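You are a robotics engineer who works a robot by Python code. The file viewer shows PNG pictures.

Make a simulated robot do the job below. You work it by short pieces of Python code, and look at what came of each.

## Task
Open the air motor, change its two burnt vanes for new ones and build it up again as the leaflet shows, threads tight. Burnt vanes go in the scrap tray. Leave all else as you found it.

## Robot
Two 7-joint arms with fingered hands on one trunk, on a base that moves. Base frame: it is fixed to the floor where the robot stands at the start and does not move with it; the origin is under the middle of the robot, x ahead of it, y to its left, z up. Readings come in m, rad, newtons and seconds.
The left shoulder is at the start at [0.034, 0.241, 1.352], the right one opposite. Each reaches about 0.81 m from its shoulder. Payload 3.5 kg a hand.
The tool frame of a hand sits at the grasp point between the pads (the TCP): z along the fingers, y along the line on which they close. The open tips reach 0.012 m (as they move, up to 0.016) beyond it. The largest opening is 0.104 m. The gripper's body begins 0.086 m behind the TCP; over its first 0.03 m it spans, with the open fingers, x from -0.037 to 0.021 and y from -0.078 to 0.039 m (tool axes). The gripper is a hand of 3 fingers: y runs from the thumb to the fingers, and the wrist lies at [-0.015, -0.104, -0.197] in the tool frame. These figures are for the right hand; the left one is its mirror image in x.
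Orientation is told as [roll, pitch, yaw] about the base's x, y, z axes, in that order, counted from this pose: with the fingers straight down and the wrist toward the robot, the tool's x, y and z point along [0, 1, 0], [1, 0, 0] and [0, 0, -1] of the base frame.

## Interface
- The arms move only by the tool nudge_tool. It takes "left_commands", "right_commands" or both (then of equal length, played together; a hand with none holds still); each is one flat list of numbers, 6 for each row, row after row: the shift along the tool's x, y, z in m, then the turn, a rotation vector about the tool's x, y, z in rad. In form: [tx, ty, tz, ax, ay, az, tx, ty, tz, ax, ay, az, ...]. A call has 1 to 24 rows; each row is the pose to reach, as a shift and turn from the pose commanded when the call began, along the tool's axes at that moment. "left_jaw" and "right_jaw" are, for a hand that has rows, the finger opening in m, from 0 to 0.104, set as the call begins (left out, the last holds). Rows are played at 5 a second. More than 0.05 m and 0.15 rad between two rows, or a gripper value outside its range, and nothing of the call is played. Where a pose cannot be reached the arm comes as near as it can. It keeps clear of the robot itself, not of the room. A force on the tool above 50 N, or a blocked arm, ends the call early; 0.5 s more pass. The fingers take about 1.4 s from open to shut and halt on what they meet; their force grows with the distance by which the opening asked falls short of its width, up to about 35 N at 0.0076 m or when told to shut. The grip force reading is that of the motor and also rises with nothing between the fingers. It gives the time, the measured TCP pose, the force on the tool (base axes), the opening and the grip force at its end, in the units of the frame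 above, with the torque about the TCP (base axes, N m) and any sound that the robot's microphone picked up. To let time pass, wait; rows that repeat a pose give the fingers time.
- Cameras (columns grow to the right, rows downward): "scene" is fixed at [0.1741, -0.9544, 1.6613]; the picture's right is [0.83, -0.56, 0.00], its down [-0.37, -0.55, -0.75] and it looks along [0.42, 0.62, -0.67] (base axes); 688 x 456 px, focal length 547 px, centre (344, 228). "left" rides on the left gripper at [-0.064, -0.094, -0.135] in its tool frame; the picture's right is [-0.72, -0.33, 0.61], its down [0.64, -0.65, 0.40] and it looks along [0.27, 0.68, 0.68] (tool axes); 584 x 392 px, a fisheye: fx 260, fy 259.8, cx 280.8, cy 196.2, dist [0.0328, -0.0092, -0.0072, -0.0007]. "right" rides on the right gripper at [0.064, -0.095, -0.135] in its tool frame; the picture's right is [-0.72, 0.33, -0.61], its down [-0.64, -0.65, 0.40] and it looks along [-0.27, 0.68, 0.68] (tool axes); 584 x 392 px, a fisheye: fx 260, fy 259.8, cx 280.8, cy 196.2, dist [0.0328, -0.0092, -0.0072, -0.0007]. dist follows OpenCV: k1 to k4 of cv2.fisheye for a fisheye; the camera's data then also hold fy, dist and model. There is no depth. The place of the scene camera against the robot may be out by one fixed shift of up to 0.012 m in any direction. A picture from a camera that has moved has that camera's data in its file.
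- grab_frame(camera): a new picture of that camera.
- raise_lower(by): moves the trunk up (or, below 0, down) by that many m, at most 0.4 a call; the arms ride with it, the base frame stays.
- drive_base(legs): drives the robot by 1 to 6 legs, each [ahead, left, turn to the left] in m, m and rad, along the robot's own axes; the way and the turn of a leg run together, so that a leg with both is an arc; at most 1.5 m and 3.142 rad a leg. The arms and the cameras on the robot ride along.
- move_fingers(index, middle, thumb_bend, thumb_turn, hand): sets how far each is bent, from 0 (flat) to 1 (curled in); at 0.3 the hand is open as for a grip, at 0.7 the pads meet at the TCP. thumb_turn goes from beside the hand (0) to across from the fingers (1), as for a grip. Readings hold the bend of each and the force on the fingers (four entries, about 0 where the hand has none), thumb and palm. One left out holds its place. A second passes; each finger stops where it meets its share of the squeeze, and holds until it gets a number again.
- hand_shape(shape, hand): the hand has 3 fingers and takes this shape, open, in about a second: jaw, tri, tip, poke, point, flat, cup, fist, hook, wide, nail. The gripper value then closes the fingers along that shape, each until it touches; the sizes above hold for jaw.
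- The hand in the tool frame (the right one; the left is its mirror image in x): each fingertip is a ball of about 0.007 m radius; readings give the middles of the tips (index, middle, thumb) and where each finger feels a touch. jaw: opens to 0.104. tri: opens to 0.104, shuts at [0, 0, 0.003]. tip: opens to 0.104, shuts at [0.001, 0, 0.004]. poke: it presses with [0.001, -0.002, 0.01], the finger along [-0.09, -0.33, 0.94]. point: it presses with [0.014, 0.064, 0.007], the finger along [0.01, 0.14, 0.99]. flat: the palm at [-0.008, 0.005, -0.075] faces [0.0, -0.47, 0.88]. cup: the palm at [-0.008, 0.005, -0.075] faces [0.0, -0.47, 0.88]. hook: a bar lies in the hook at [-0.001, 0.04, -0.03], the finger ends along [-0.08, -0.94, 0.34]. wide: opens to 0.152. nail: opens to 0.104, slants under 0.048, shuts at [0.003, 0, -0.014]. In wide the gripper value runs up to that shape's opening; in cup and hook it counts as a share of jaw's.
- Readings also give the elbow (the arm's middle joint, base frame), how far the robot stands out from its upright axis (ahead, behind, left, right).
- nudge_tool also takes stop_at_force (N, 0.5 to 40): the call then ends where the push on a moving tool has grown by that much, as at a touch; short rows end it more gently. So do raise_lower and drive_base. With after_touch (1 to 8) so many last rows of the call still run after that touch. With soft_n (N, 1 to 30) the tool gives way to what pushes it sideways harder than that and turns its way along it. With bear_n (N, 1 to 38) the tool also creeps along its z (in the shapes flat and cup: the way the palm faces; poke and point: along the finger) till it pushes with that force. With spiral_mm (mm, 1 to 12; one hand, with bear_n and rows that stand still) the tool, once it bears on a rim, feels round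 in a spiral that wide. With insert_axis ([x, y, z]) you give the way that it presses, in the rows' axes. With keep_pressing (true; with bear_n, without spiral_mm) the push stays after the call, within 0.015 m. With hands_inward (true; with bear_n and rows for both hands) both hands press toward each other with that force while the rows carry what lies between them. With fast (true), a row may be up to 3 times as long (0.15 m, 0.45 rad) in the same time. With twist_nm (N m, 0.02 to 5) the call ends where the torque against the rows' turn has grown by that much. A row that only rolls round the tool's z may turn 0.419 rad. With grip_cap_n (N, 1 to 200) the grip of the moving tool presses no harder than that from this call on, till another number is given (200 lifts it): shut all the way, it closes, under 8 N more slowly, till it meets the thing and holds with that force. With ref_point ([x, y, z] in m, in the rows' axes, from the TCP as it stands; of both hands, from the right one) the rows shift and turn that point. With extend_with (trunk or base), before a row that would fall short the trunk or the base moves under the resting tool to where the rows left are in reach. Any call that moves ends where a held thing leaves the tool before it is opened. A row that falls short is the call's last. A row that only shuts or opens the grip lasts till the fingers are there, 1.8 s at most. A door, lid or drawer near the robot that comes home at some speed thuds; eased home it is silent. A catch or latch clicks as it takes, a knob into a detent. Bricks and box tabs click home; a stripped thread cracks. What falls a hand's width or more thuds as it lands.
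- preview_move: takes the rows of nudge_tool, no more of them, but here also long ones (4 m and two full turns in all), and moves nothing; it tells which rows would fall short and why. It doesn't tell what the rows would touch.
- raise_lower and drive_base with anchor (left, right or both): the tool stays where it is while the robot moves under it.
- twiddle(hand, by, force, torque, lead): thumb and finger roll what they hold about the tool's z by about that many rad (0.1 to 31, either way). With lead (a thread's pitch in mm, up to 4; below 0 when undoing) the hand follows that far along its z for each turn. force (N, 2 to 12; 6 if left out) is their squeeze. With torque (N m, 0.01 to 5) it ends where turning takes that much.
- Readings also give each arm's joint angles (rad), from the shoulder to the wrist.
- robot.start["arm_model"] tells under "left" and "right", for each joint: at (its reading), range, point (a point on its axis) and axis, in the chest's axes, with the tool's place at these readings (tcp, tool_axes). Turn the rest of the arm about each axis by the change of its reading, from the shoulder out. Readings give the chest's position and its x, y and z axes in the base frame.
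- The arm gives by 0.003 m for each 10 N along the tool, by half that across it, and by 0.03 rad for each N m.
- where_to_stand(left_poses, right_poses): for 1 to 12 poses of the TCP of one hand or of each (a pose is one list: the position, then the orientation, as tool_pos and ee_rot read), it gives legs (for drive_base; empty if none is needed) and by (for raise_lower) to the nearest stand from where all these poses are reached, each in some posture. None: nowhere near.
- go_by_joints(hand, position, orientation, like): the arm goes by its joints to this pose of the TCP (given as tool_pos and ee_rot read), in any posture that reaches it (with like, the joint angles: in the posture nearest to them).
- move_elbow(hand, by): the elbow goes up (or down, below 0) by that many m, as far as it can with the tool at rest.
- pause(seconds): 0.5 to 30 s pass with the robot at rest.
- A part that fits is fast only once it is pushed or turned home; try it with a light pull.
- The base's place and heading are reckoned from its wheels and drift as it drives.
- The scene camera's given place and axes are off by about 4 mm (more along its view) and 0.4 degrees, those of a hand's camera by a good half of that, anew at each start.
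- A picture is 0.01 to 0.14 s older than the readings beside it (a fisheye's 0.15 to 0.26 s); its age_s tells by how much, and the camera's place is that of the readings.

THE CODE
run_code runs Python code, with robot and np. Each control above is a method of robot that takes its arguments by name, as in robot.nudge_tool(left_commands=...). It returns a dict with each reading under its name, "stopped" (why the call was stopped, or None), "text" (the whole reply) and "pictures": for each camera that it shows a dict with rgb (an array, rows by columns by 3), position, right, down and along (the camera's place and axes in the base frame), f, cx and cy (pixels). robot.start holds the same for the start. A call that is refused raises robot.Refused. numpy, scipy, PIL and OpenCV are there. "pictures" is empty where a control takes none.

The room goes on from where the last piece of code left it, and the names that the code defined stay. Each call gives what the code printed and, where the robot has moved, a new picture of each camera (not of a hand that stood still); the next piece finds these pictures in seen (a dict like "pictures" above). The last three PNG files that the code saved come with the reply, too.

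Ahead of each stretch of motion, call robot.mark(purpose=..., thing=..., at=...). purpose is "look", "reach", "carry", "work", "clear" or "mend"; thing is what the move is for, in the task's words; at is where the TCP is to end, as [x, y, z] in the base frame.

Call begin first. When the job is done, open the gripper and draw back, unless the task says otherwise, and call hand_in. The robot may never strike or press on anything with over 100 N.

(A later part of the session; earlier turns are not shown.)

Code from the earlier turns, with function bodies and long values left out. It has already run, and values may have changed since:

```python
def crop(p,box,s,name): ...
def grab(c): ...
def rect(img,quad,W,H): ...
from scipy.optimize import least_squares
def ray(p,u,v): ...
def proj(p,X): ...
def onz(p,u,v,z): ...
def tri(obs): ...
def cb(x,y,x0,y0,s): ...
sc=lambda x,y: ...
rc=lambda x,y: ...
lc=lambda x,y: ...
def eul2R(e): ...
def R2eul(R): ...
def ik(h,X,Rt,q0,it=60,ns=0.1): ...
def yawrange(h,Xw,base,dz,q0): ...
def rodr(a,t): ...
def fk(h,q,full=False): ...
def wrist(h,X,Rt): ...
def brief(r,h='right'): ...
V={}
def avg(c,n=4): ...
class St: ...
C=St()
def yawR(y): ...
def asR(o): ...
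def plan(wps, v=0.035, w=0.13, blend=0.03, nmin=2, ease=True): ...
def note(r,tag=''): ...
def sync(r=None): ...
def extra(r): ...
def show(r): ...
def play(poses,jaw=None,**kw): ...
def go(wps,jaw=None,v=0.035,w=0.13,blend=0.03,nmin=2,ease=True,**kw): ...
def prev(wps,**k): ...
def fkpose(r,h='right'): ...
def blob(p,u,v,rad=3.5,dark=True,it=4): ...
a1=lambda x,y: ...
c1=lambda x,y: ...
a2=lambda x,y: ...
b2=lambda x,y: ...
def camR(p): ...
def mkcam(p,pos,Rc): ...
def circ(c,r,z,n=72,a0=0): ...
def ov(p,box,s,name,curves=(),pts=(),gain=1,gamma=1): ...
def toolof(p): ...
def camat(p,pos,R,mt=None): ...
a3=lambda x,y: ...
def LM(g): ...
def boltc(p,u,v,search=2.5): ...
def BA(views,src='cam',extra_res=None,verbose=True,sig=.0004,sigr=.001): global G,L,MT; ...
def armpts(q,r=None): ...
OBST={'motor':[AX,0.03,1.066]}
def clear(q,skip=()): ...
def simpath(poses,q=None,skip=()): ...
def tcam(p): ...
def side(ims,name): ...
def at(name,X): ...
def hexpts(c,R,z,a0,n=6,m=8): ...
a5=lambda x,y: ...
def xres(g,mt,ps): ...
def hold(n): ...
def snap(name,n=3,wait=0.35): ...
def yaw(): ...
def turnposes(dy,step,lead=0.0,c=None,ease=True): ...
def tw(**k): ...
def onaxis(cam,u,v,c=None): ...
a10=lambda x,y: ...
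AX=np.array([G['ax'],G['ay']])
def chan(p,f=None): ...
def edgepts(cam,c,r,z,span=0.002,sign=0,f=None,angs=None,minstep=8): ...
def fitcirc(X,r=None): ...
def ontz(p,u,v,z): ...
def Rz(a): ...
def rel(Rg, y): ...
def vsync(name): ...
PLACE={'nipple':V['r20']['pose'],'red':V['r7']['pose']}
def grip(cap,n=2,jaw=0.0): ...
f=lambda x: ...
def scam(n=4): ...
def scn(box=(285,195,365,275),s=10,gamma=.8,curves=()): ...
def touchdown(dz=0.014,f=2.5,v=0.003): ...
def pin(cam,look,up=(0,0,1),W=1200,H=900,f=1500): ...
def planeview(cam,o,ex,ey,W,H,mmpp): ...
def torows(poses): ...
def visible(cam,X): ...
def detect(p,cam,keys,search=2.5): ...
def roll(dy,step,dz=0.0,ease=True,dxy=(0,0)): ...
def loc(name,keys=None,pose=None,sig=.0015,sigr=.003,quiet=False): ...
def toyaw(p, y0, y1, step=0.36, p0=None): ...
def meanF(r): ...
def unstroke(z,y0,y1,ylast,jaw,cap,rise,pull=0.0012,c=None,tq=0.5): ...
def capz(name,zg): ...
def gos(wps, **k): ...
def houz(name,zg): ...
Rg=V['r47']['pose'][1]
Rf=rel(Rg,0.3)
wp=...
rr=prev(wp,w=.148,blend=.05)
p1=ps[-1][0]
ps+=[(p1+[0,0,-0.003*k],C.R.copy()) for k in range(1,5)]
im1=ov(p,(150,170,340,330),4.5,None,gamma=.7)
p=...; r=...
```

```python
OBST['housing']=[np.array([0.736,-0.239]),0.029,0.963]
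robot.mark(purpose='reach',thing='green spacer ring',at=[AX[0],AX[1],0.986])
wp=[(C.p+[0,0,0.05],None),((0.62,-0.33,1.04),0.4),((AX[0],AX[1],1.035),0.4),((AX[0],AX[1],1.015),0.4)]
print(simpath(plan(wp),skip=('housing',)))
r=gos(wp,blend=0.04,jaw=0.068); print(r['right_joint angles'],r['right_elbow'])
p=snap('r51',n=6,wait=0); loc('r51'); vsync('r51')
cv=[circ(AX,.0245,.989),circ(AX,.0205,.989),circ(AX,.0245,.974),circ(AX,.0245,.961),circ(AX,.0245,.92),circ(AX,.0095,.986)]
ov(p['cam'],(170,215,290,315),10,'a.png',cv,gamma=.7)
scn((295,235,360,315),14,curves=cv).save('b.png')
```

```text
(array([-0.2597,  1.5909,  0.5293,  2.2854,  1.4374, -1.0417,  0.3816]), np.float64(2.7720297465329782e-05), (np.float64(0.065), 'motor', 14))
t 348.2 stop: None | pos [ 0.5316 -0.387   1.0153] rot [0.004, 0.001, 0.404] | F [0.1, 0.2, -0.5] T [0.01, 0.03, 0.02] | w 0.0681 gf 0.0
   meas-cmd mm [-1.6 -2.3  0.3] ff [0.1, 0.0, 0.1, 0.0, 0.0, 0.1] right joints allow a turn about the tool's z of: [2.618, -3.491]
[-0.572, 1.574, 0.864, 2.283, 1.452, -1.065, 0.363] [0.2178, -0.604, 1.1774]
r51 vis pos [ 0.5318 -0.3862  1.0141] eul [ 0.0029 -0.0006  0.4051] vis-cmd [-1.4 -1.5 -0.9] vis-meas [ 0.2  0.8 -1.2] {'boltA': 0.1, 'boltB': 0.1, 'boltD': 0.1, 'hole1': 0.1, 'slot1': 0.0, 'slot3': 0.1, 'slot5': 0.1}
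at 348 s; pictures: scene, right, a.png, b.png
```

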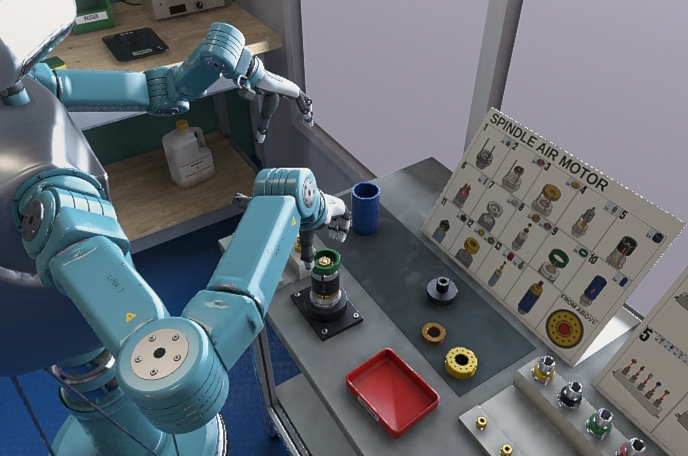

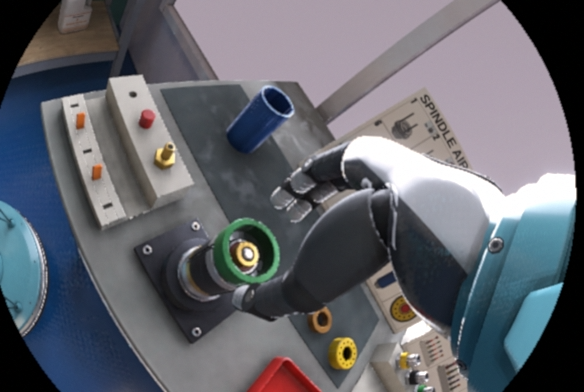

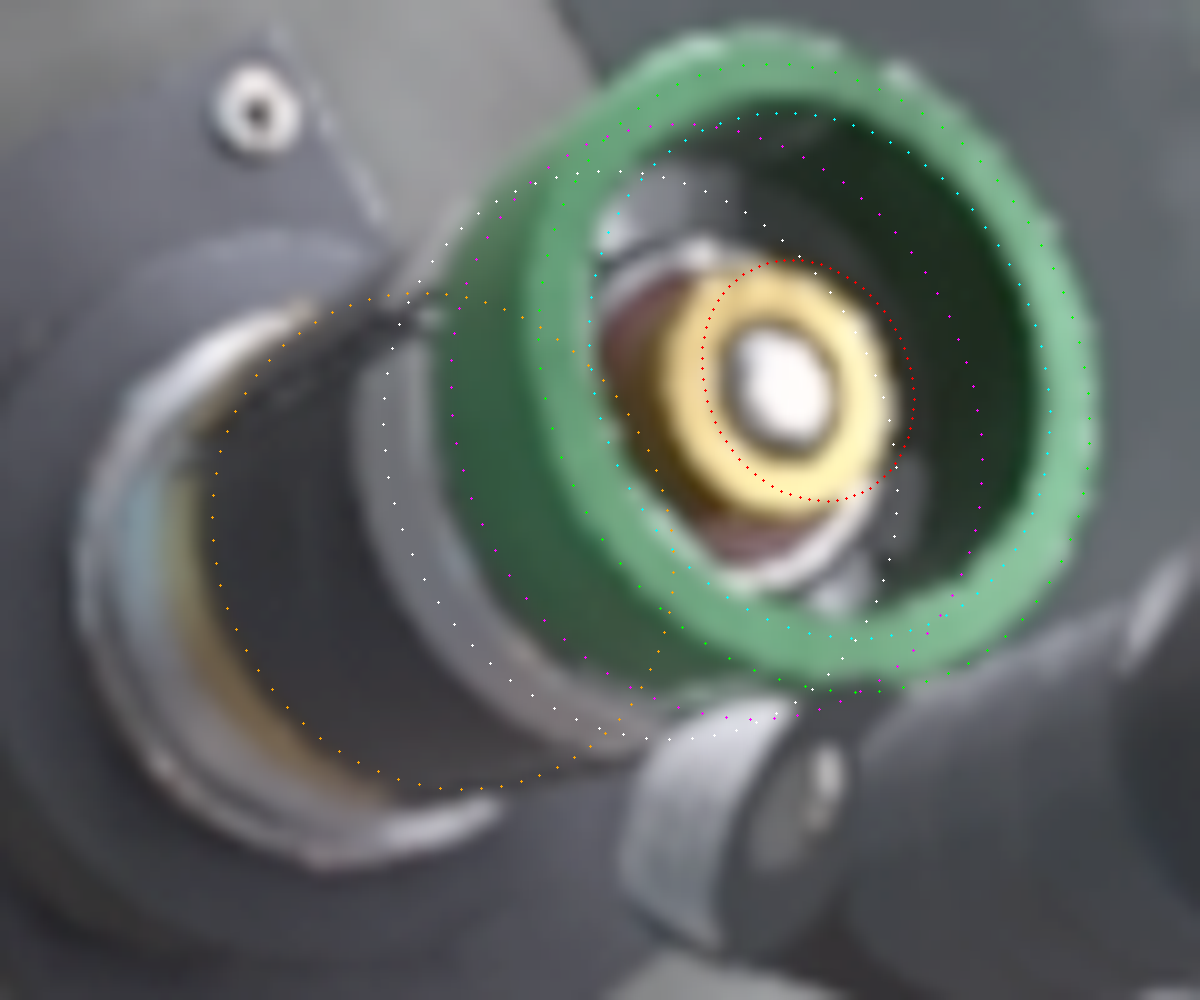

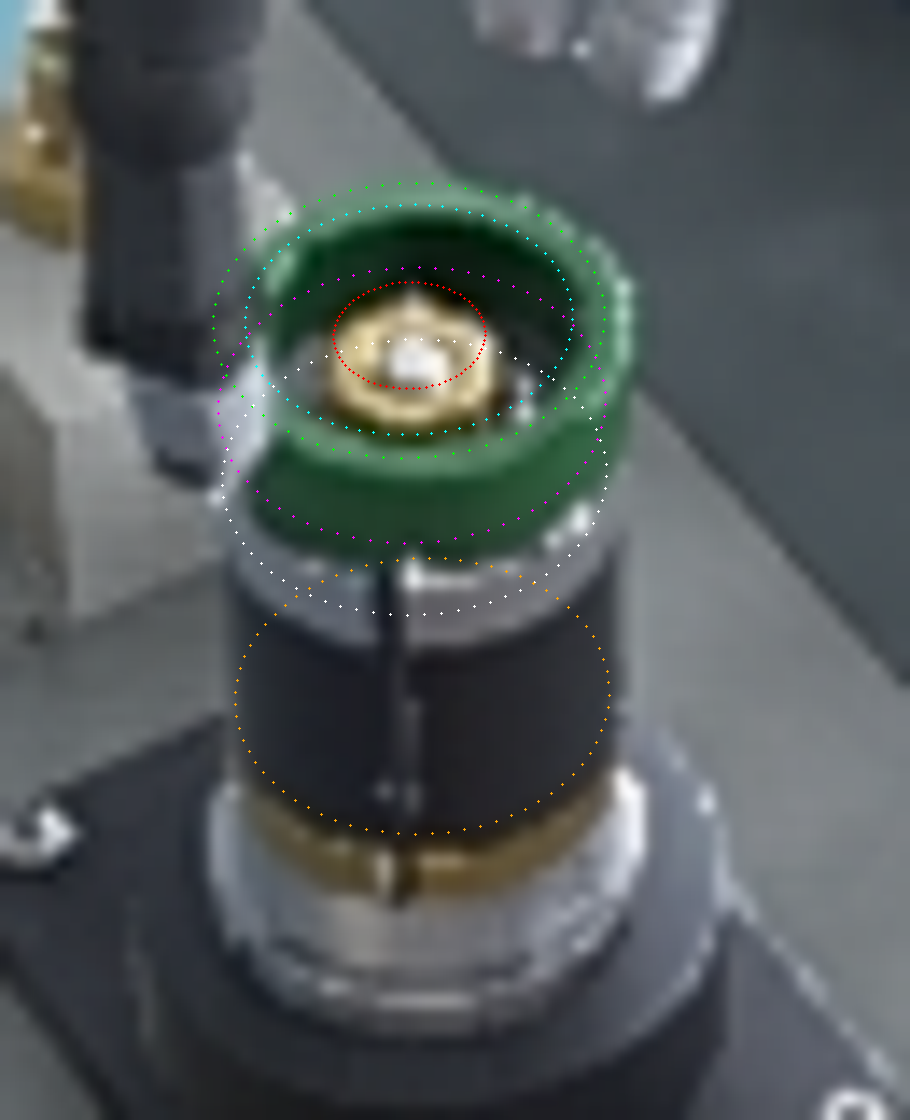

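```python
cam=V['r51']['cam']; fg=lambda im:im[...,1]-(im[...,0]+im[...,2])/2
sc_=scam()
for z in(0.985,0.987,0.989):
    print(z,'outer',fitcirc(edgepts(cam,(0.535,-0.384),.0248,z,.003,-1,fg,np.arange(-70,80,7),3)),'inner',fitcirc(edgepts(cam,(0.535,-0.384),.0203,z,.003,1,None,np.arange(-80,90,7),5)),
      'scene',fitcirc(edgepts(sc_,(0.535,-0.384),.0203,z,.004,1,fg,np.arange(0,360,7),3)))
for v,uv in(('r51',cb(785,385,170,215,10)),('r42',cb(680,553,160,190,8)),('r44',cb(713,465,150,170,6)),('r43',cb(727,453,150,170,6))): print(v,onaxis(V[v]['cam'],*uv))
print(tri([(V[v]['cam'],)+uv for v,uv in(('r51',cb(785,385,170,215,10)),('r42',cb(680,553,160,190,8)),('r44',cb(713,465,150,170,6)))]))
r=robot.move_elbow(hand='right',by=-0.11); note(r); show(r); print(r['right_joint angles'],r['right_elbow'])
```

```text
0.985 outer (array([ 0.5361, -0.384 ,  0.0262]), 16, 0.11) inner (array([ 0.5367, -0.3837,  0.0208]), 25, 0.11) scene (array([ 0.5357, -0.3842,  0.02  ]), 47, 0.3)
0.987 outer (array([ 0.535 , -0.3836,  0.026 ]), 22, 0.11) inner (array([ 0.5353, -0.3834,  0.0205]), 25, 0.1) scene (array([ 0.5345, -0.3858,  0.0199]), 44, 0.25)
0.989 outer (array([ 0.5342, -0.3835,  0.025 ]), 22, 0.23) inner (array([ 0.5337, -0.3832,  0.0204]), 25, 0.09) scene (array([ 0.5335, -0.3875,  0.0199]), 29, 0.27)
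r51 (np.float64(0.9825674891004992), np.float64(0.0004140767534020713))
r42 (np.float64(0.981259139635808), np.float64(0.0007261186235549613))
r44 (np.float64(0.9812438269024154), np.float64(-0.00020187979593204287))
r43 (np.float64(0.9809309289126996), np.float64(-0.0003693698296949524))
(array([ 0.5338, -0.3846,  0.9818]), [array([0.2, 0.2]), array([0.1, 0.2]), array([0. , 0.3])])
t 348.7 stop: None | pos [ 0.5319 -0.3869  1.0155] rot [0.004, 0.003, 0.402] | F [0.7, -1.1, 0.0] T [0.03, 0.02, 0.0] | w 0.0681 gf 0.0
   meas-cmd mm [ 0.1 -0.7  1.4] ff [0.0, 0.0, 0.0, 0.0, 0.0, 0.1] right hand out of reach, approached as far as the arm can: row 1
[-0.572, 1.576, 0.864, 2.283, 1.452, -1.065, 0.363] [0.2178, -0.604, 1.1774]
at 349 s; pictures: scene
```

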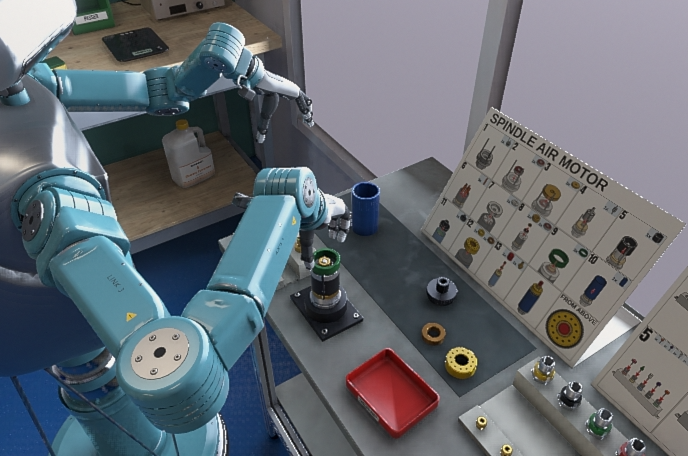

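```python
vsync('r51')
r=go([((0.5352,-0.3838,0.9835),0.4)],v=0.015)
r=grip(6,5)
p=snap('r52',wait=0); loc('r52'); im1=ov(p['cam'],(190,190,330,320),6,None,gamma=.8)
robot.mark(purpose='carry',thing='green spacer ring to the mat',at=[0.74,-0.395,0.865])
r=gos([(C.p+[0,0,0.028],None)],v=0.008,stop_at_force=5)
print(r['right_fingertips'],r.get('right_touch'))
p=snap('r53',wait=0); loc('r53')
side([im1,ov(p['cam'],(180,190,330,320),6,None,gamma=.8)],'a.png')
vsync('r53')
for X_,y in (((0.74,-0.395),0.),((0.74,-0.40),-0.15),((0.73,-0.40),0)):
    wp=[((0.64,-0.39,1.02),y*.5+.2),((X_[0],X_[1],0.95),y),((X_[0],X_[1],0.858),y)]
    print(X_,y,simpath(plan(wp))); prev(wp)
```

```text
t 350.0 stop: None | pos [ 0.5358 -0.3837  0.9836] rot [0.005, 0.002, 0.394] | F [-0.2, -0.1, 0.0] T [0.0, -0.01, 0.01] | w 0.0681 gf 0.1
   meas-cmd mm [0.6 0.1 0.1] ff [0.0, 0.0, 0.0, 0.0, 0.0, 0.0] right joints allow a turn about the tool's z of: [2.443, -3.491]
t 352.1 stop: None | pos [ 0.5357 -0.3837  0.9836] rot [0.005, 0.002, 0.394] | F [0.3, 0.8, -0.4] T [-0.01, 0.03, -0.01] | w 0.0453 gf 5.7
   meas-cmd mm [0.5 0.1 0.1] ff [2.5, 3.4, 0.0, 0.0, 5.8, 0.1] right joints allow a turn about the tool's z of: [2.443, -3.491]
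   tips [[0.0091, 0.0281, 0.0035], [-0.0084, 0.0279, 0.0053], [-0.0001, -0.0334, 0.0034]] touch [[0.0073, 0.0225, 0.0041], [-0.0075, 0.0234, 0.0042], [-0.0011, -0.026, 0.0031]]
r52 vis pos [ 0.5355 -0.383   0.9834] eul [0.0033 0.0006 0.3956] vis-cmd [ 0.3  0.8 -0.1] vis-meas [-0.2  0.7 -0.2] {'boltA': 0.1, 'boltB': 0.0, 'boltD': 0.2, 'hole1': 0.0, 'slot1': 0.1, 'slot3': 0.0, 'slot5': 0.2}
t 353.8 stop: None | pos [ 0.5356 -0.385   1.012 ] rot [0.005, 0.002, 0.394] | F [0.8, 0.4, -0.1] T [0.0, 0.0, -0.01] | w 0.0445 gf 6.2
   meas-cmd mm [ 0.4 -1.2  0.5] ff [2.6, 3.3, 0.0, 0.0, 5.8, 0.1] right joints allow a turn about the tool's z of: [2.443, -3.491]
[[0.0089, 0.0262, 0.0036], [-0.0084, 0.0279, 0.0053], [-0.0001, -0.0334, 0.0034]] [[0.0076, 0.0221, 0.0041], [-0.0081, 0.0224, 0.0041], [-0.0004, -0.0272, 0.004]]
r53 vis pos [ 0.5358 -0.3833  1.0094] eul [0.0031 0.0015 0.3956] vis-cmd [ 0.6  0.5 -2.1] vis-meas [ 0.2  1.7 -2.6] {'boltA': 0.1, 'boltB': 0.1, 'boltD': 0.1, 'hole1': 0.1, 'slot1': 0.0, 'slot3': 0.1, 'slot5': 0.1}
(0.74, -0.395) 0.0 (array([-1.1131,  2.4558,  0.5796,  1.4155,  1.2457, -0.3678,  1.1068]), np.float64(7.088319551271719e-06), (np.float64(0.053), 'motor', 7))
11 rows: every row is in reach
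right fingertips at the last pose, as now bent (base frame): [[0.767, -0.386, 0.857], [0.769, -0.404, 0.857], [0.708, -0.395, 0.858]]
(0.74, -0.4) -0.15 (array([-1.1168,  2.4644,  0.5971,  1.4356,  1.1313, -0.4777,  1.3421]), np.float64(7.176536615252051e-06), (np.float64(0.05), 'motor', 7))
11 rows: every row is in reach
right fingertips at the last pose, as now bent (base frame): [[0.769, -0.395, 0.857], [0.767, -0.413, 0.857], [0.708, -0.395, 0.858]]
(0.73, -0.4) 0 (array([-1.0911,  2.4257,  0.563 ,  1.464 ,  1.182 , -0.3699,  1.1581]), np.float64(6.985210068931382e-06), (np.float64(0.047), 'motor', 7))
11 rows: every row is in reach
right fingertips at the last pose, as now bent (base frame): [[0.758, -0.391, 0.857], [0.759, -0.409, 0.857], [0.698, -0.4, 0.858]]
at 354 s; pictures: scene, right, a.png
```

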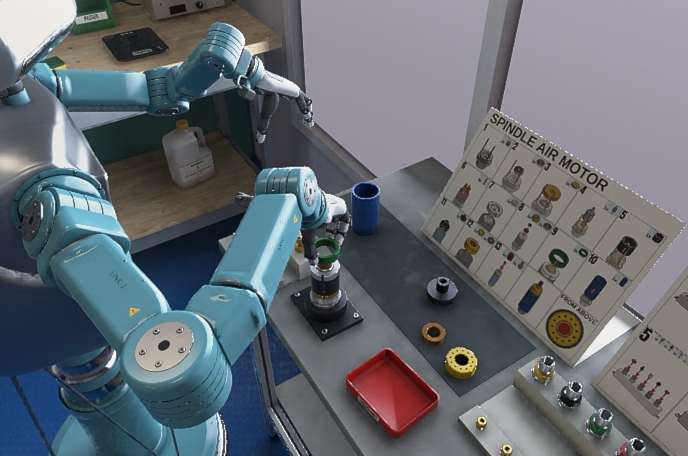

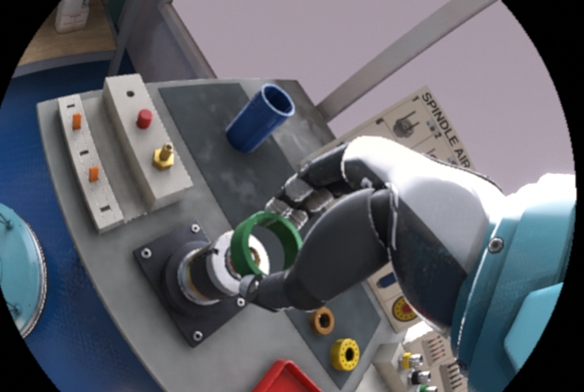

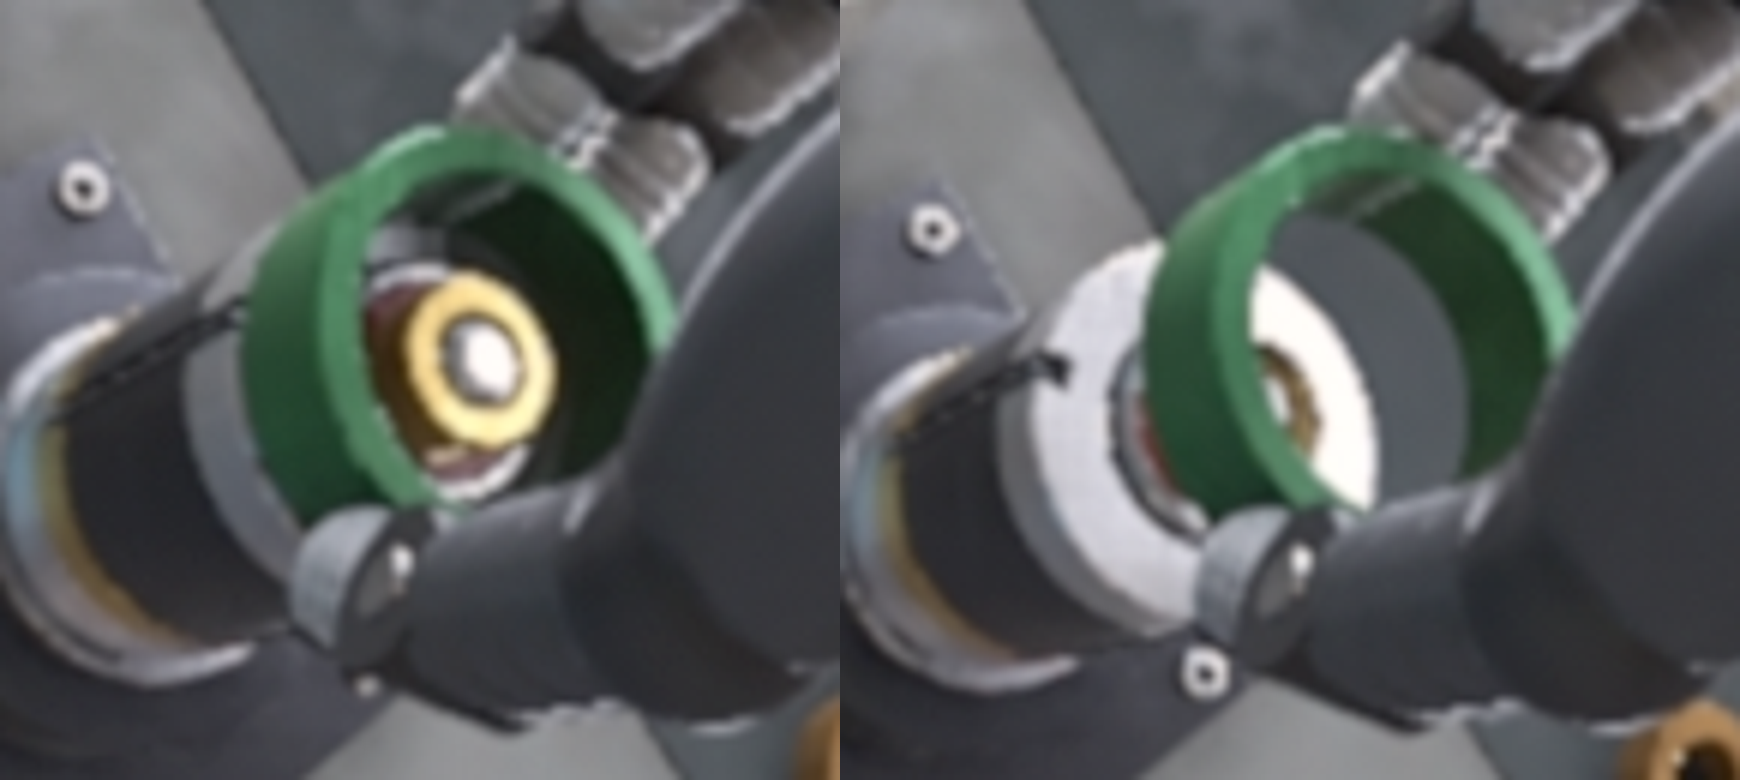

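```python
wp=[((0.64,-0.39,1.01),0.2),((0.74,-0.40,0.94),0.0),((0.74,-0.40,0.873),0.0)]
r=go(wp,blend=0.06)
r=touchdown(0.014,f=2.5); print(r.get('right_touch'))
p=snap('r54',wait=0); im1=ov(p,(170,180,340,330),5,None,gamma=.8)
if r['stopped'] and C.p[2]<0.870:
    PLACE['green']=(C.p.copy(),C.R.copy())
    robot.mark(purpose='clear',thing='green spacer ring',at=[0.74,-0.40,0.90])
    r=play(hold(2)+plan([(C.p+[0,0,0.035],None)],v=0.02,ease=False),jaw=0.068)
    p=snap('r55',wait=0); side([im1,ov(p,(170,180,340,330),5,None,gamma=.8)],'a.png')
    robot.mark(purpose='reach',thing='brass rotor nut',at=[AX[0],AX[1],0.982])
    wp=[((0.71,-0.40,0.97),0),((AX[0]+.03,AX[1],1.035),-0.2),((AX[0],AX[1],1.03),-0.25),((AX[0],AX[1],1.01),-0.25)]
    print(simpath(plan(wp)))
    r=go(wp,blend=0.04)
    r=robot.hand_shape(shape='tip',hand='right'); note(r)
    p=snap('r56',n=8,wait=0); loc('r56'); vsync('r56')
    cv=[circ(AX,.025,.971),circ(AX,.025,.957),circ(AX,.025,.917),circ(AX,.0102,.9815),circ(AX,.015,.971)]
    ov(p['cam'],(170,215,290,315),10,'b.png',cv,gamma=.8)
```

```text
t 356.2 stop: None | pos [ 0.741  -0.4006  0.8768] rot [0.003, -0.004, 0.004] | F [0.2, 0.5, -1.1] T [0.0, 0.03, 0.01] | w 0.0445 gf 5.8
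   meas-cmd mm [ 1.  -0.6  3.8] ff [2.5, 3.4, 0.1, 0.1, 5.9, 0.0] right joints allow a turn about the tool's z of: [0.698, 0.0]
t 357.9 stop: stopped in row 5 (right hand): the force on the tool changed by as much as was asked; the commanded pose now lies on the row's line, as far along as the tool got | pos [ 0.7417 -0.3998  0.8649] rot [0.003, -0.005, 0.004] | F [-0.3, 0.0, 0.5] T [-0.04, 0.03, 0.02] | w 0.0443 gf 5.9
   meas-cmd mm [0. 0. 0.] ff [2.6, 3.4, 0.1, 0.0, 6.4, 0.0] right joints allow a turn about the tool's z of: [0.524, 0.0] / stopped in row 5 (right hand): the force on the tool changed by as much as was asked; the commanded pose now lies on the row's line, as far along as the tool got
[[0.007, 0.0212, 0.0033], [-0.008, 0.0233, 0.0041], [-0.0008, -0.0277, 0.0034]]
t 359.9 stop: None | pos [ 0.7401 -0.3999  0.9005] rot [0.003, -0.005, 0.003] | F [0.0, -0.2, -1.3] T [0.01, 0.03, 0.0] | w 0.0681 gf 0.1
   meas-cmd mm [-1.6 -0.1  0.6] ff [0.0, 0.0, 0.0, 0.0, 0.0, 0.0] right joints allow a turn about the tool's z of: [0.873, 0.0]
(array([-0.2199,  1.9168,  0.3756,  2.4401,  1.1068, -1.1598,  1.4466]), np.float64(7.514329477674512e-06), (np.float64(0.06), 'motor', 14))
t 362.4 stop: None | pos [ 0.5324 -0.3842  1.0109] rot [-0.005, 0.002, -0.254] | F [0.6, -0.2, 0.0] T [0.01, 0.02, -0.01] | w 0.068 gf 0.0
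   meas-cmd mm [-0.8  0.5  0.9] ff [0.0, 0.0, 0.0, 0.0, 0.0, 0.0] right joints allow a turn about the tool's z of: [1.92, -4.014]
r56 vis pos [ 0.5323 -0.3846  1.0104] eul [-0.0057  0.002  -0.254 ] vis-cmd [-0.8  0.1  0.4] vis-meas [-0.3 -0.4 -0.7] {'boltA': 0.1, 'boltD': 0.1, 'hole1': 0.1, 'slot3': 0.1, 'slot5': 0.1}
at 363 s; pictures: scene, right, a.png, b.png
```

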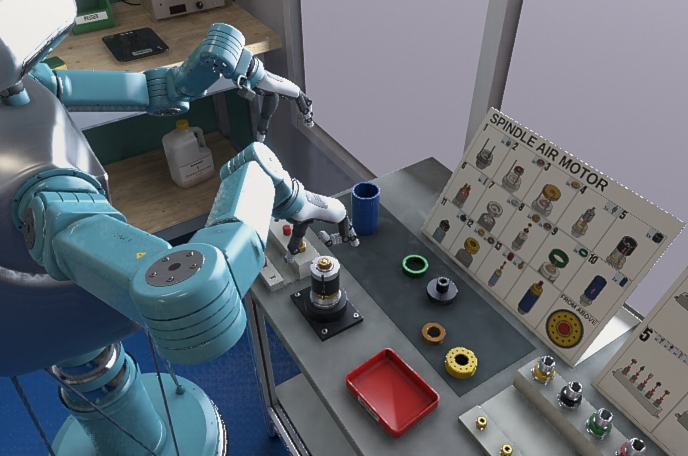

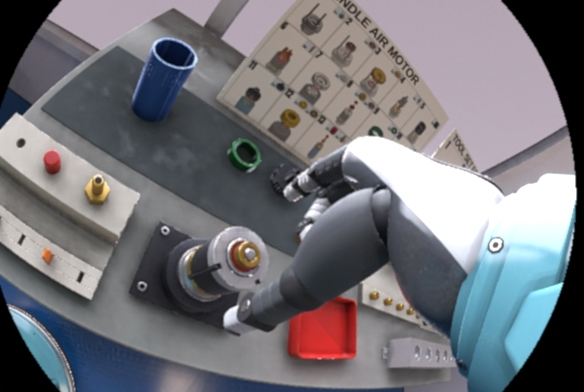

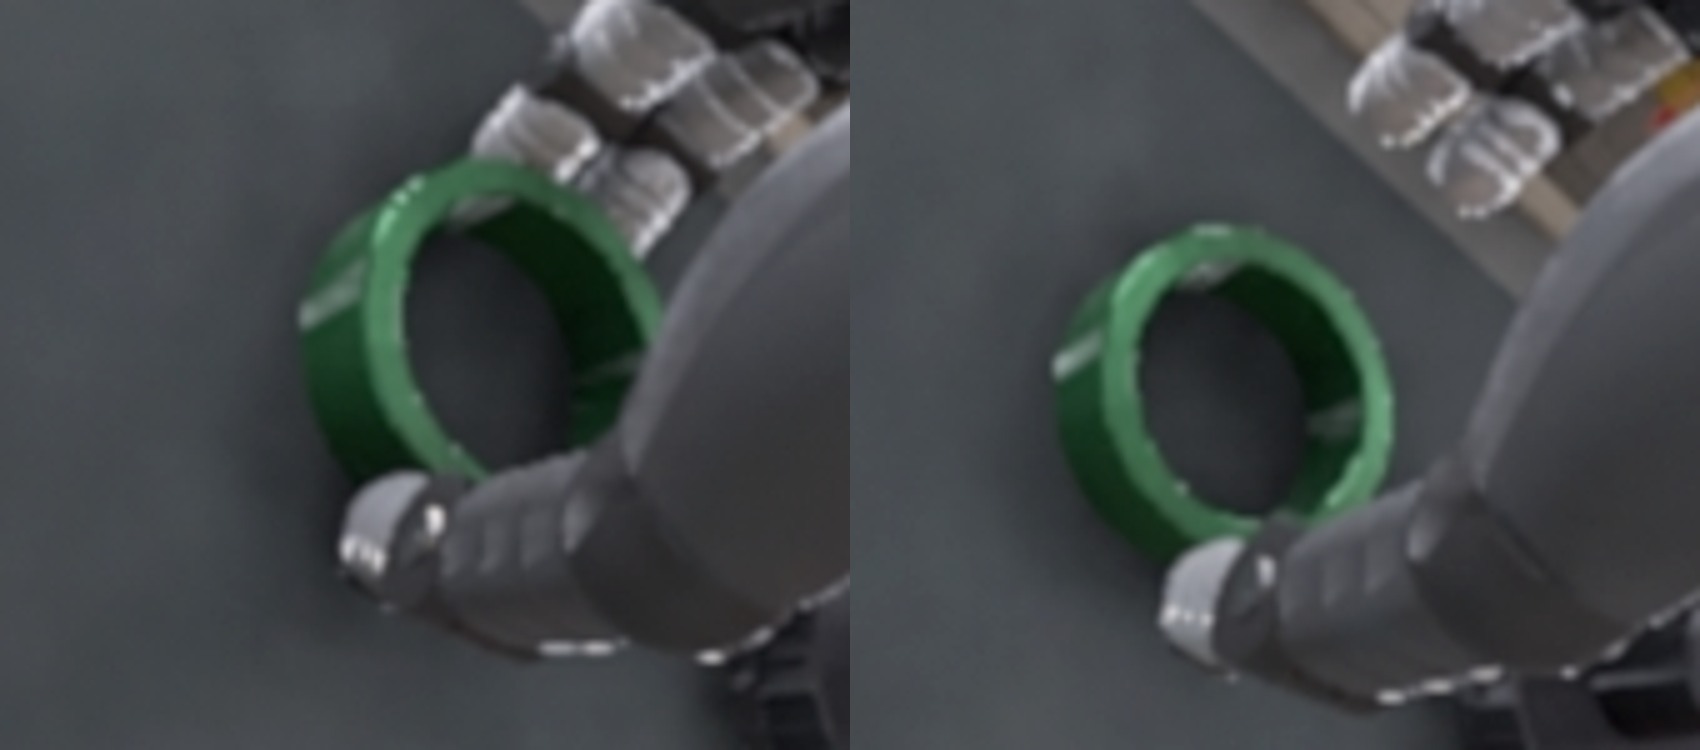

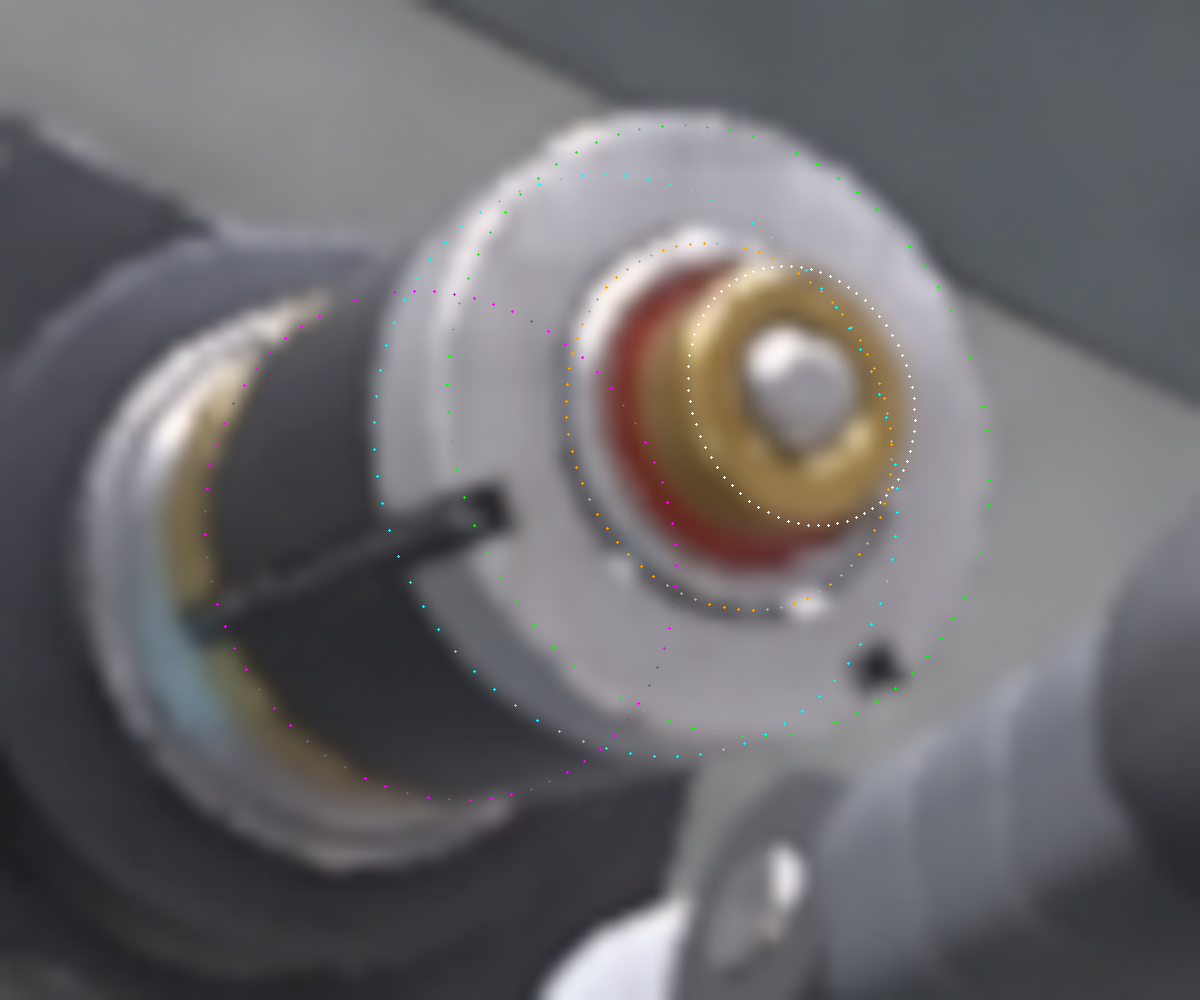

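```python
cam=V['r56']['cam']
def fitz(cam,r0,z0,sign,angs,f=None,span=.002,c=None,minstep=4):
    # circle about the axis: fit radius and height from image edges
    c=AX if c is None else c
    X=edgepts(cam,c,r0,z0,span,sign,f,angs,minstep); D=X-cam['position']
    def res(x):
        Y=cam['position']+D*((x[1]-cam['position'][2])/D[:,2])[:,None]; return np.linalg.norm(Y[:,:2]-c,axis=1)-x[0]
    s=least_squares(res,[r0,z0],loss='cauchy',f_scale=.0002,x_scale=.001); return s.x,len(X),round(float(np.median(np.abs(s.fun)))*1000,2)
AX2=np.array([0.5337,-0.3847])
fy=lambda im:(im[...,0]+im[...,1])/2-im[...,2]; fr=lambda im:im[...,0]-(im[...,1]+im[...,2])/2
print('red outer',fitz(cam,.0125,.972,-1,np.arange(60,240,6),fr,c=AX2))
print('brg outer',fitz(cam,.015,.971,0,np.arange(60,260,6),None,.0012,c=AX2))
print('shaft',fitz(cam,.005,.9815,1,np.arange(0,360,8),fy,c=AX2))
b56=lambda x,y:cb(x,y,170,215,10)
for uv in((478,512),(875,668)):
    for z in(0.969,0.971):
        d=onz(cam,*b56(*uv),z)[:2]-AX2; print(uv,z,np.hypot(*d),np.degrees(np.arctan2(d[1],d[0])))
cv=[circ(AX2,.025,.971),circ(AX2,.025,.957),circ(AX2,.0102,.981),circ(AX2,.0102,.972),circ(AX2,.015,.972)]
side([ov(V['r56']['cam'],(205,218,275,295),13,None,gamma=.8),scn((303,250,345,296),22,gamma=1)],'a.png')
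```

```text
red outer (array([0.0122, 0.9718]), 30, 0.11)
brg outer (array([0.0155, 0.9723]), 26, 0.09)
shaft (array([0.0054, 0.9808]), 45, 0.22)
(478, 512) 0.969 0.023546385325861115 128.89452082004868
(478, 512) 0.971 0.024594182087553384 129.0157454683452
(875, 668) 0.969 0.023465495962877832 -129.20488265164414
(875, 668) 0.971 0.02301577490717812 -132.4359455957132
at 363 s; pictures: a.png
```

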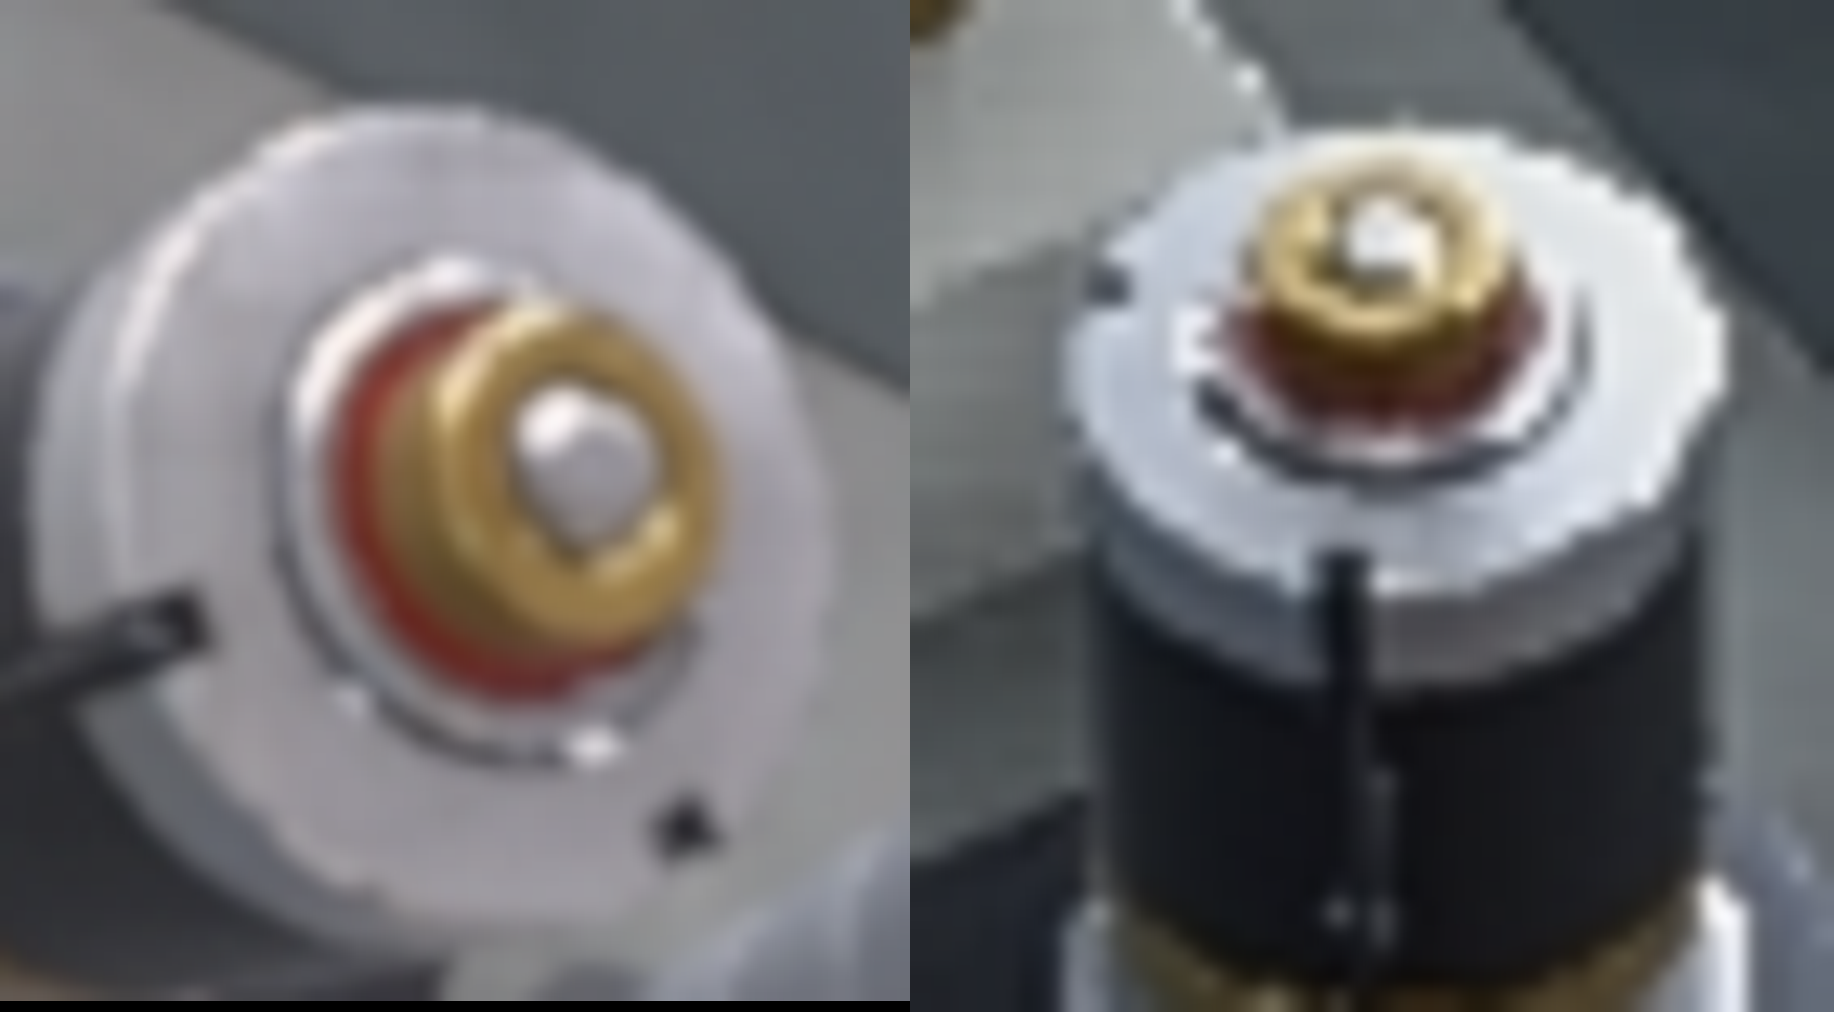

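```python
AX=np.array([0.5335,-0.3847])
ps=toyaw((AX[0],AX[1],0.997),yaw(),-1.4,0.3); ps=[(p_,yawR(R2eul(R_)[2])) for p_,R_ in ps]
ps+=[(np.array([AX[0],AX[1],z_]),yawR(-1.4)) for z_ in(0.991,0.9865,0.9845,0.9845)]
try: r=play(ps,jaw=0.034)
except robot.Refused as e:
    print(e); r=gos([((AX[0],AX[1],0.997),-1.3),((AX[0],AX[1],0.9845),-1.4)],jaw=0.034,blend=.01)
p=snap('r57',wait=0); loc('r57'); vsync('r57')
r=go([((AX[0],AX[1],0.9818),-1.4)],v=0.003,ease=False)
r=grip(12,4)
p=snap('r58',wait=0); loc('r58'); print(at('r58',np.r_[AX,.9808]))
side([ov(V['r57']['cam'],(205,195,315,305),8,None,gamma=.8),ov(p['cam'],(205,195,315,305),8,None,gamma=.8)],'a.png')
```

```text
row 2 steps farther than a row can; nothing moved
t 366.0 stop: None | pos [ 0.5347 -0.3835  0.9852] rot [0.003, 0.003, -1.401] | F [0.2, -0.2, 0.8] T [-0.01, 0.03, 0.03] | w 0.0332 gf 0.0
   meas-cmd mm [1.2 1.2 0.7] ff [0.0, 0.1, 0.0, 0.0, 0.1, 0.1] right joints allow a turn about the tool's z of: [0.698, -5.236]
r57 vis pos [ 0.5335 -0.383   0.9852] eul [ 0.0024  0.0026 -1.3982] vis-cmd [-0.   1.7  0.7] vis-meas [-1.2  0.5  0. ] {'boltA': 0.1, 'boltC': 0.1, 'boltD': 0.2}
t 366.7 stop: None | pos [ 0.5337 -0.386   0.981 ] rot [-0.006, -0.003, -1.4] | F [-0.1, 0.6, 0.8] T [0.01, 0.01, 0.02] | w 0.0332 gf 0.0
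   meas-cmd mm [ 0.2 -1.3 -0.8] ff [0.0, 0.1, 0.1, 0.1, 0.1, 0.0] right joints allow a turn about the tool's z of: [0.698, -5.236]
t 368.5 stop: None | pos [ 0.5331 -0.3852  0.9832] rot [-0.004, -0.004, -1.4] | F [-0.5, 0.8, 2.2] T [0.0, -0.02, 0.01] | w 0.0182 gf 12.0
   meas-cmd mm [-0.4 -0.5  1.4] ff [10.0, 0.0, 0.0, 0.1, 10.5, 0.1] right joints allow a turn about the tool's z of: [0.698, -5.236]
   tips [[0.0013, 0.0128, 0.0035], [-0.0085, -0.0032, -0.0567], [-0.0006, -0.0158, 0.0025]] touch [[0.0007, 0.0096, 0.0037], None, [0.0015, -0.0098, 0.0028]]
r58 vis pos [ 0.5333 -0.3855  0.9817] eul [-0.0037 -0.0039 -1.4006] vis-cmd [-0.2 -0.8 -0.1] vis-meas [ 0.2 -0.3 -1.5] {'boltA': 0.1, 'boltC': 0.0, 'boltD': 0.1}
[ 0.0003 -0.0007  0.0009]
at 368 s; pictures: scene, right, a.png
```

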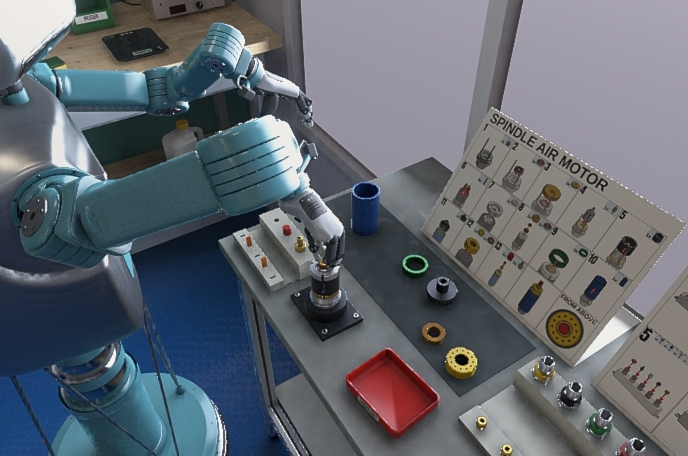

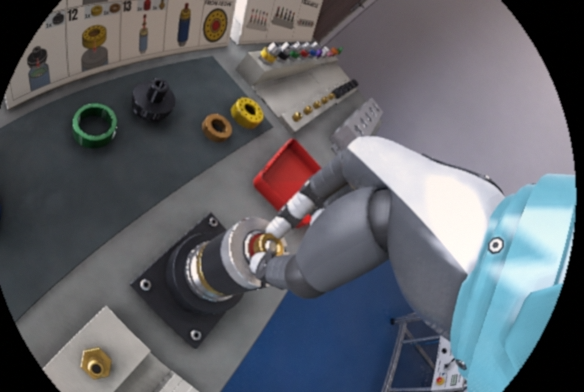

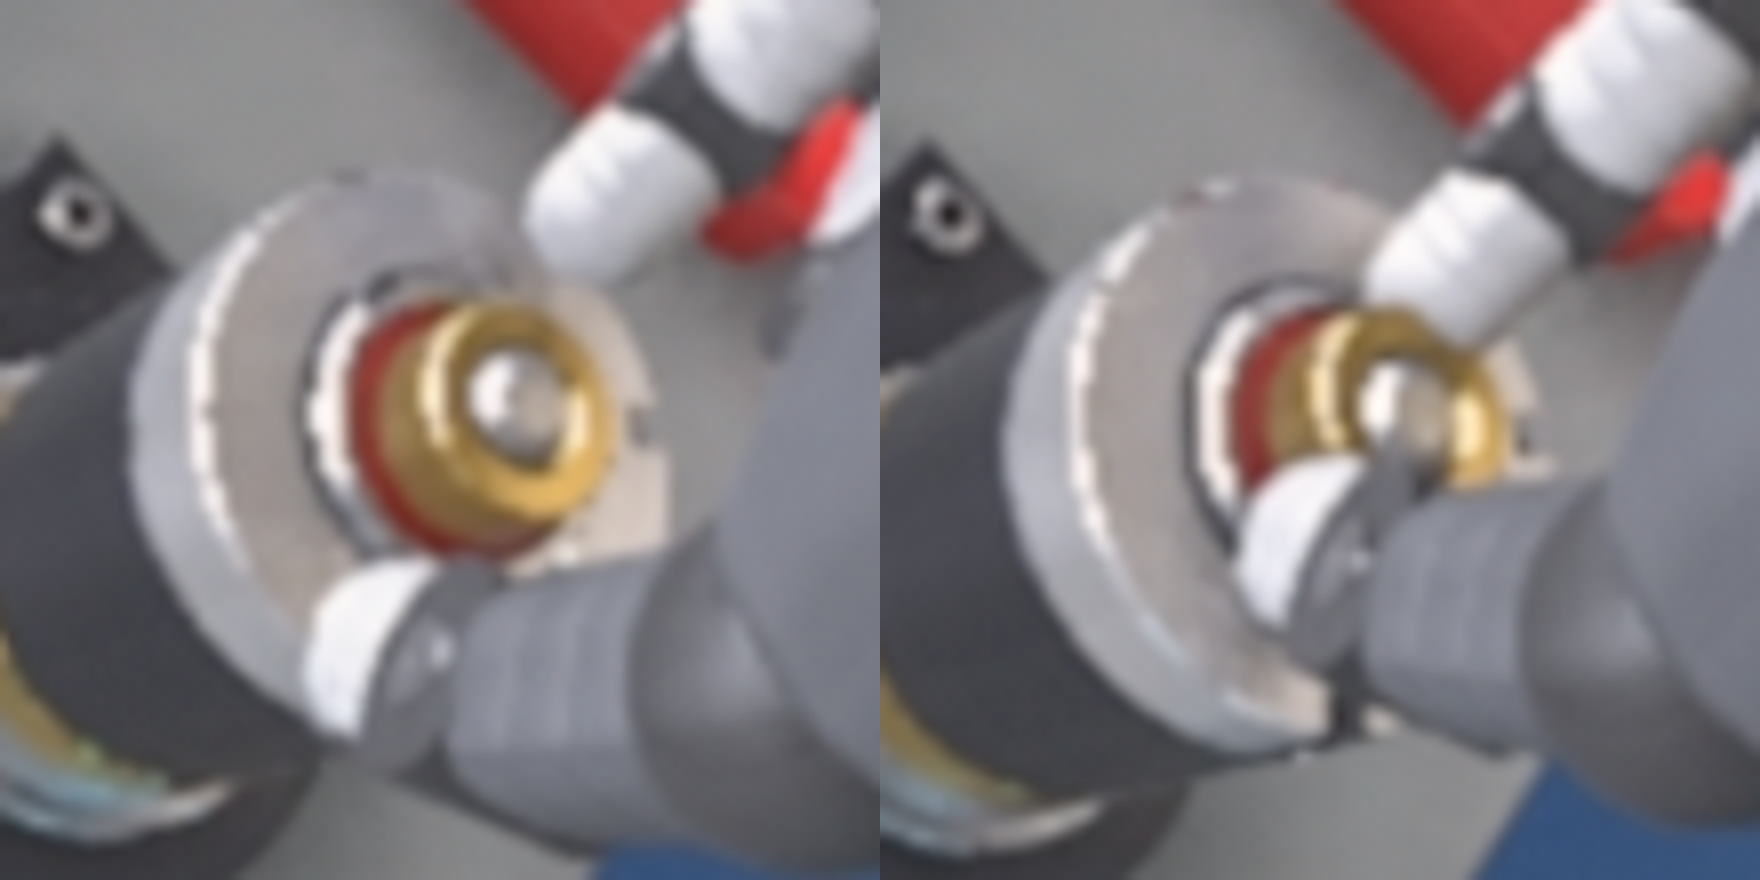

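```python
robot.mark(purpose='work',thing='take the brass nut off the rotor shaft',at=[AX[0],AX[1],1.0])
r=go([(C.p+[0,0,0.006],None)],v=0.002,ease=False,stop_at_force=11,grip_cap_n=14)
print(r['right_fingertips'],r.get('right_touch'))
p=snap('r59',wait=0); loc('r59'); print(at('r59',np.r_[AX,.9808]))
ov(p['cam'],(205,195,315,305),8,'a.png',[circ(AX,.0102,.9808)],gamma=.8)
```

```text
t 369.6 stop: None | pos [ 0.5338 -0.3859  0.9874] rot [-0.006, -0.004, -1.4] | F [-0.8, 1.0, -0.4] T [0.0, 0.03, 0.0] | w 0.0181 gf 14.0
   meas-cmd mm [ 0.3 -1.2 -0.4] ff [10.8, 0.0, 0.0, 0.0, 11.1, 0.0] right joints allow a turn about the tool's z of: [0.698, -5.236]
[[0.0021, 0.0127, 0.0029], [-0.0077, -0.0017, -0.0587], [-0.0006, -0.0158, 0.0025]] [[0.0004, 0.0086, 0.0028], None, [0.0013, -0.0089, 0.0022]]
r59 vis pos [ 0.5333 -0.3854  0.9857] eul [-0.0059 -0.0044 -1.4004] vis-cmd [-0.2 -0.7 -2.1] vis-meas [-0.5  0.5 -1.7] {'boltA': 0.1, 'boltC': 0.0, 'boltD': 0.1}
[ 0.0003 -0.0007  0.0049]
at 370 s; pictures: scene, right, a.png
```

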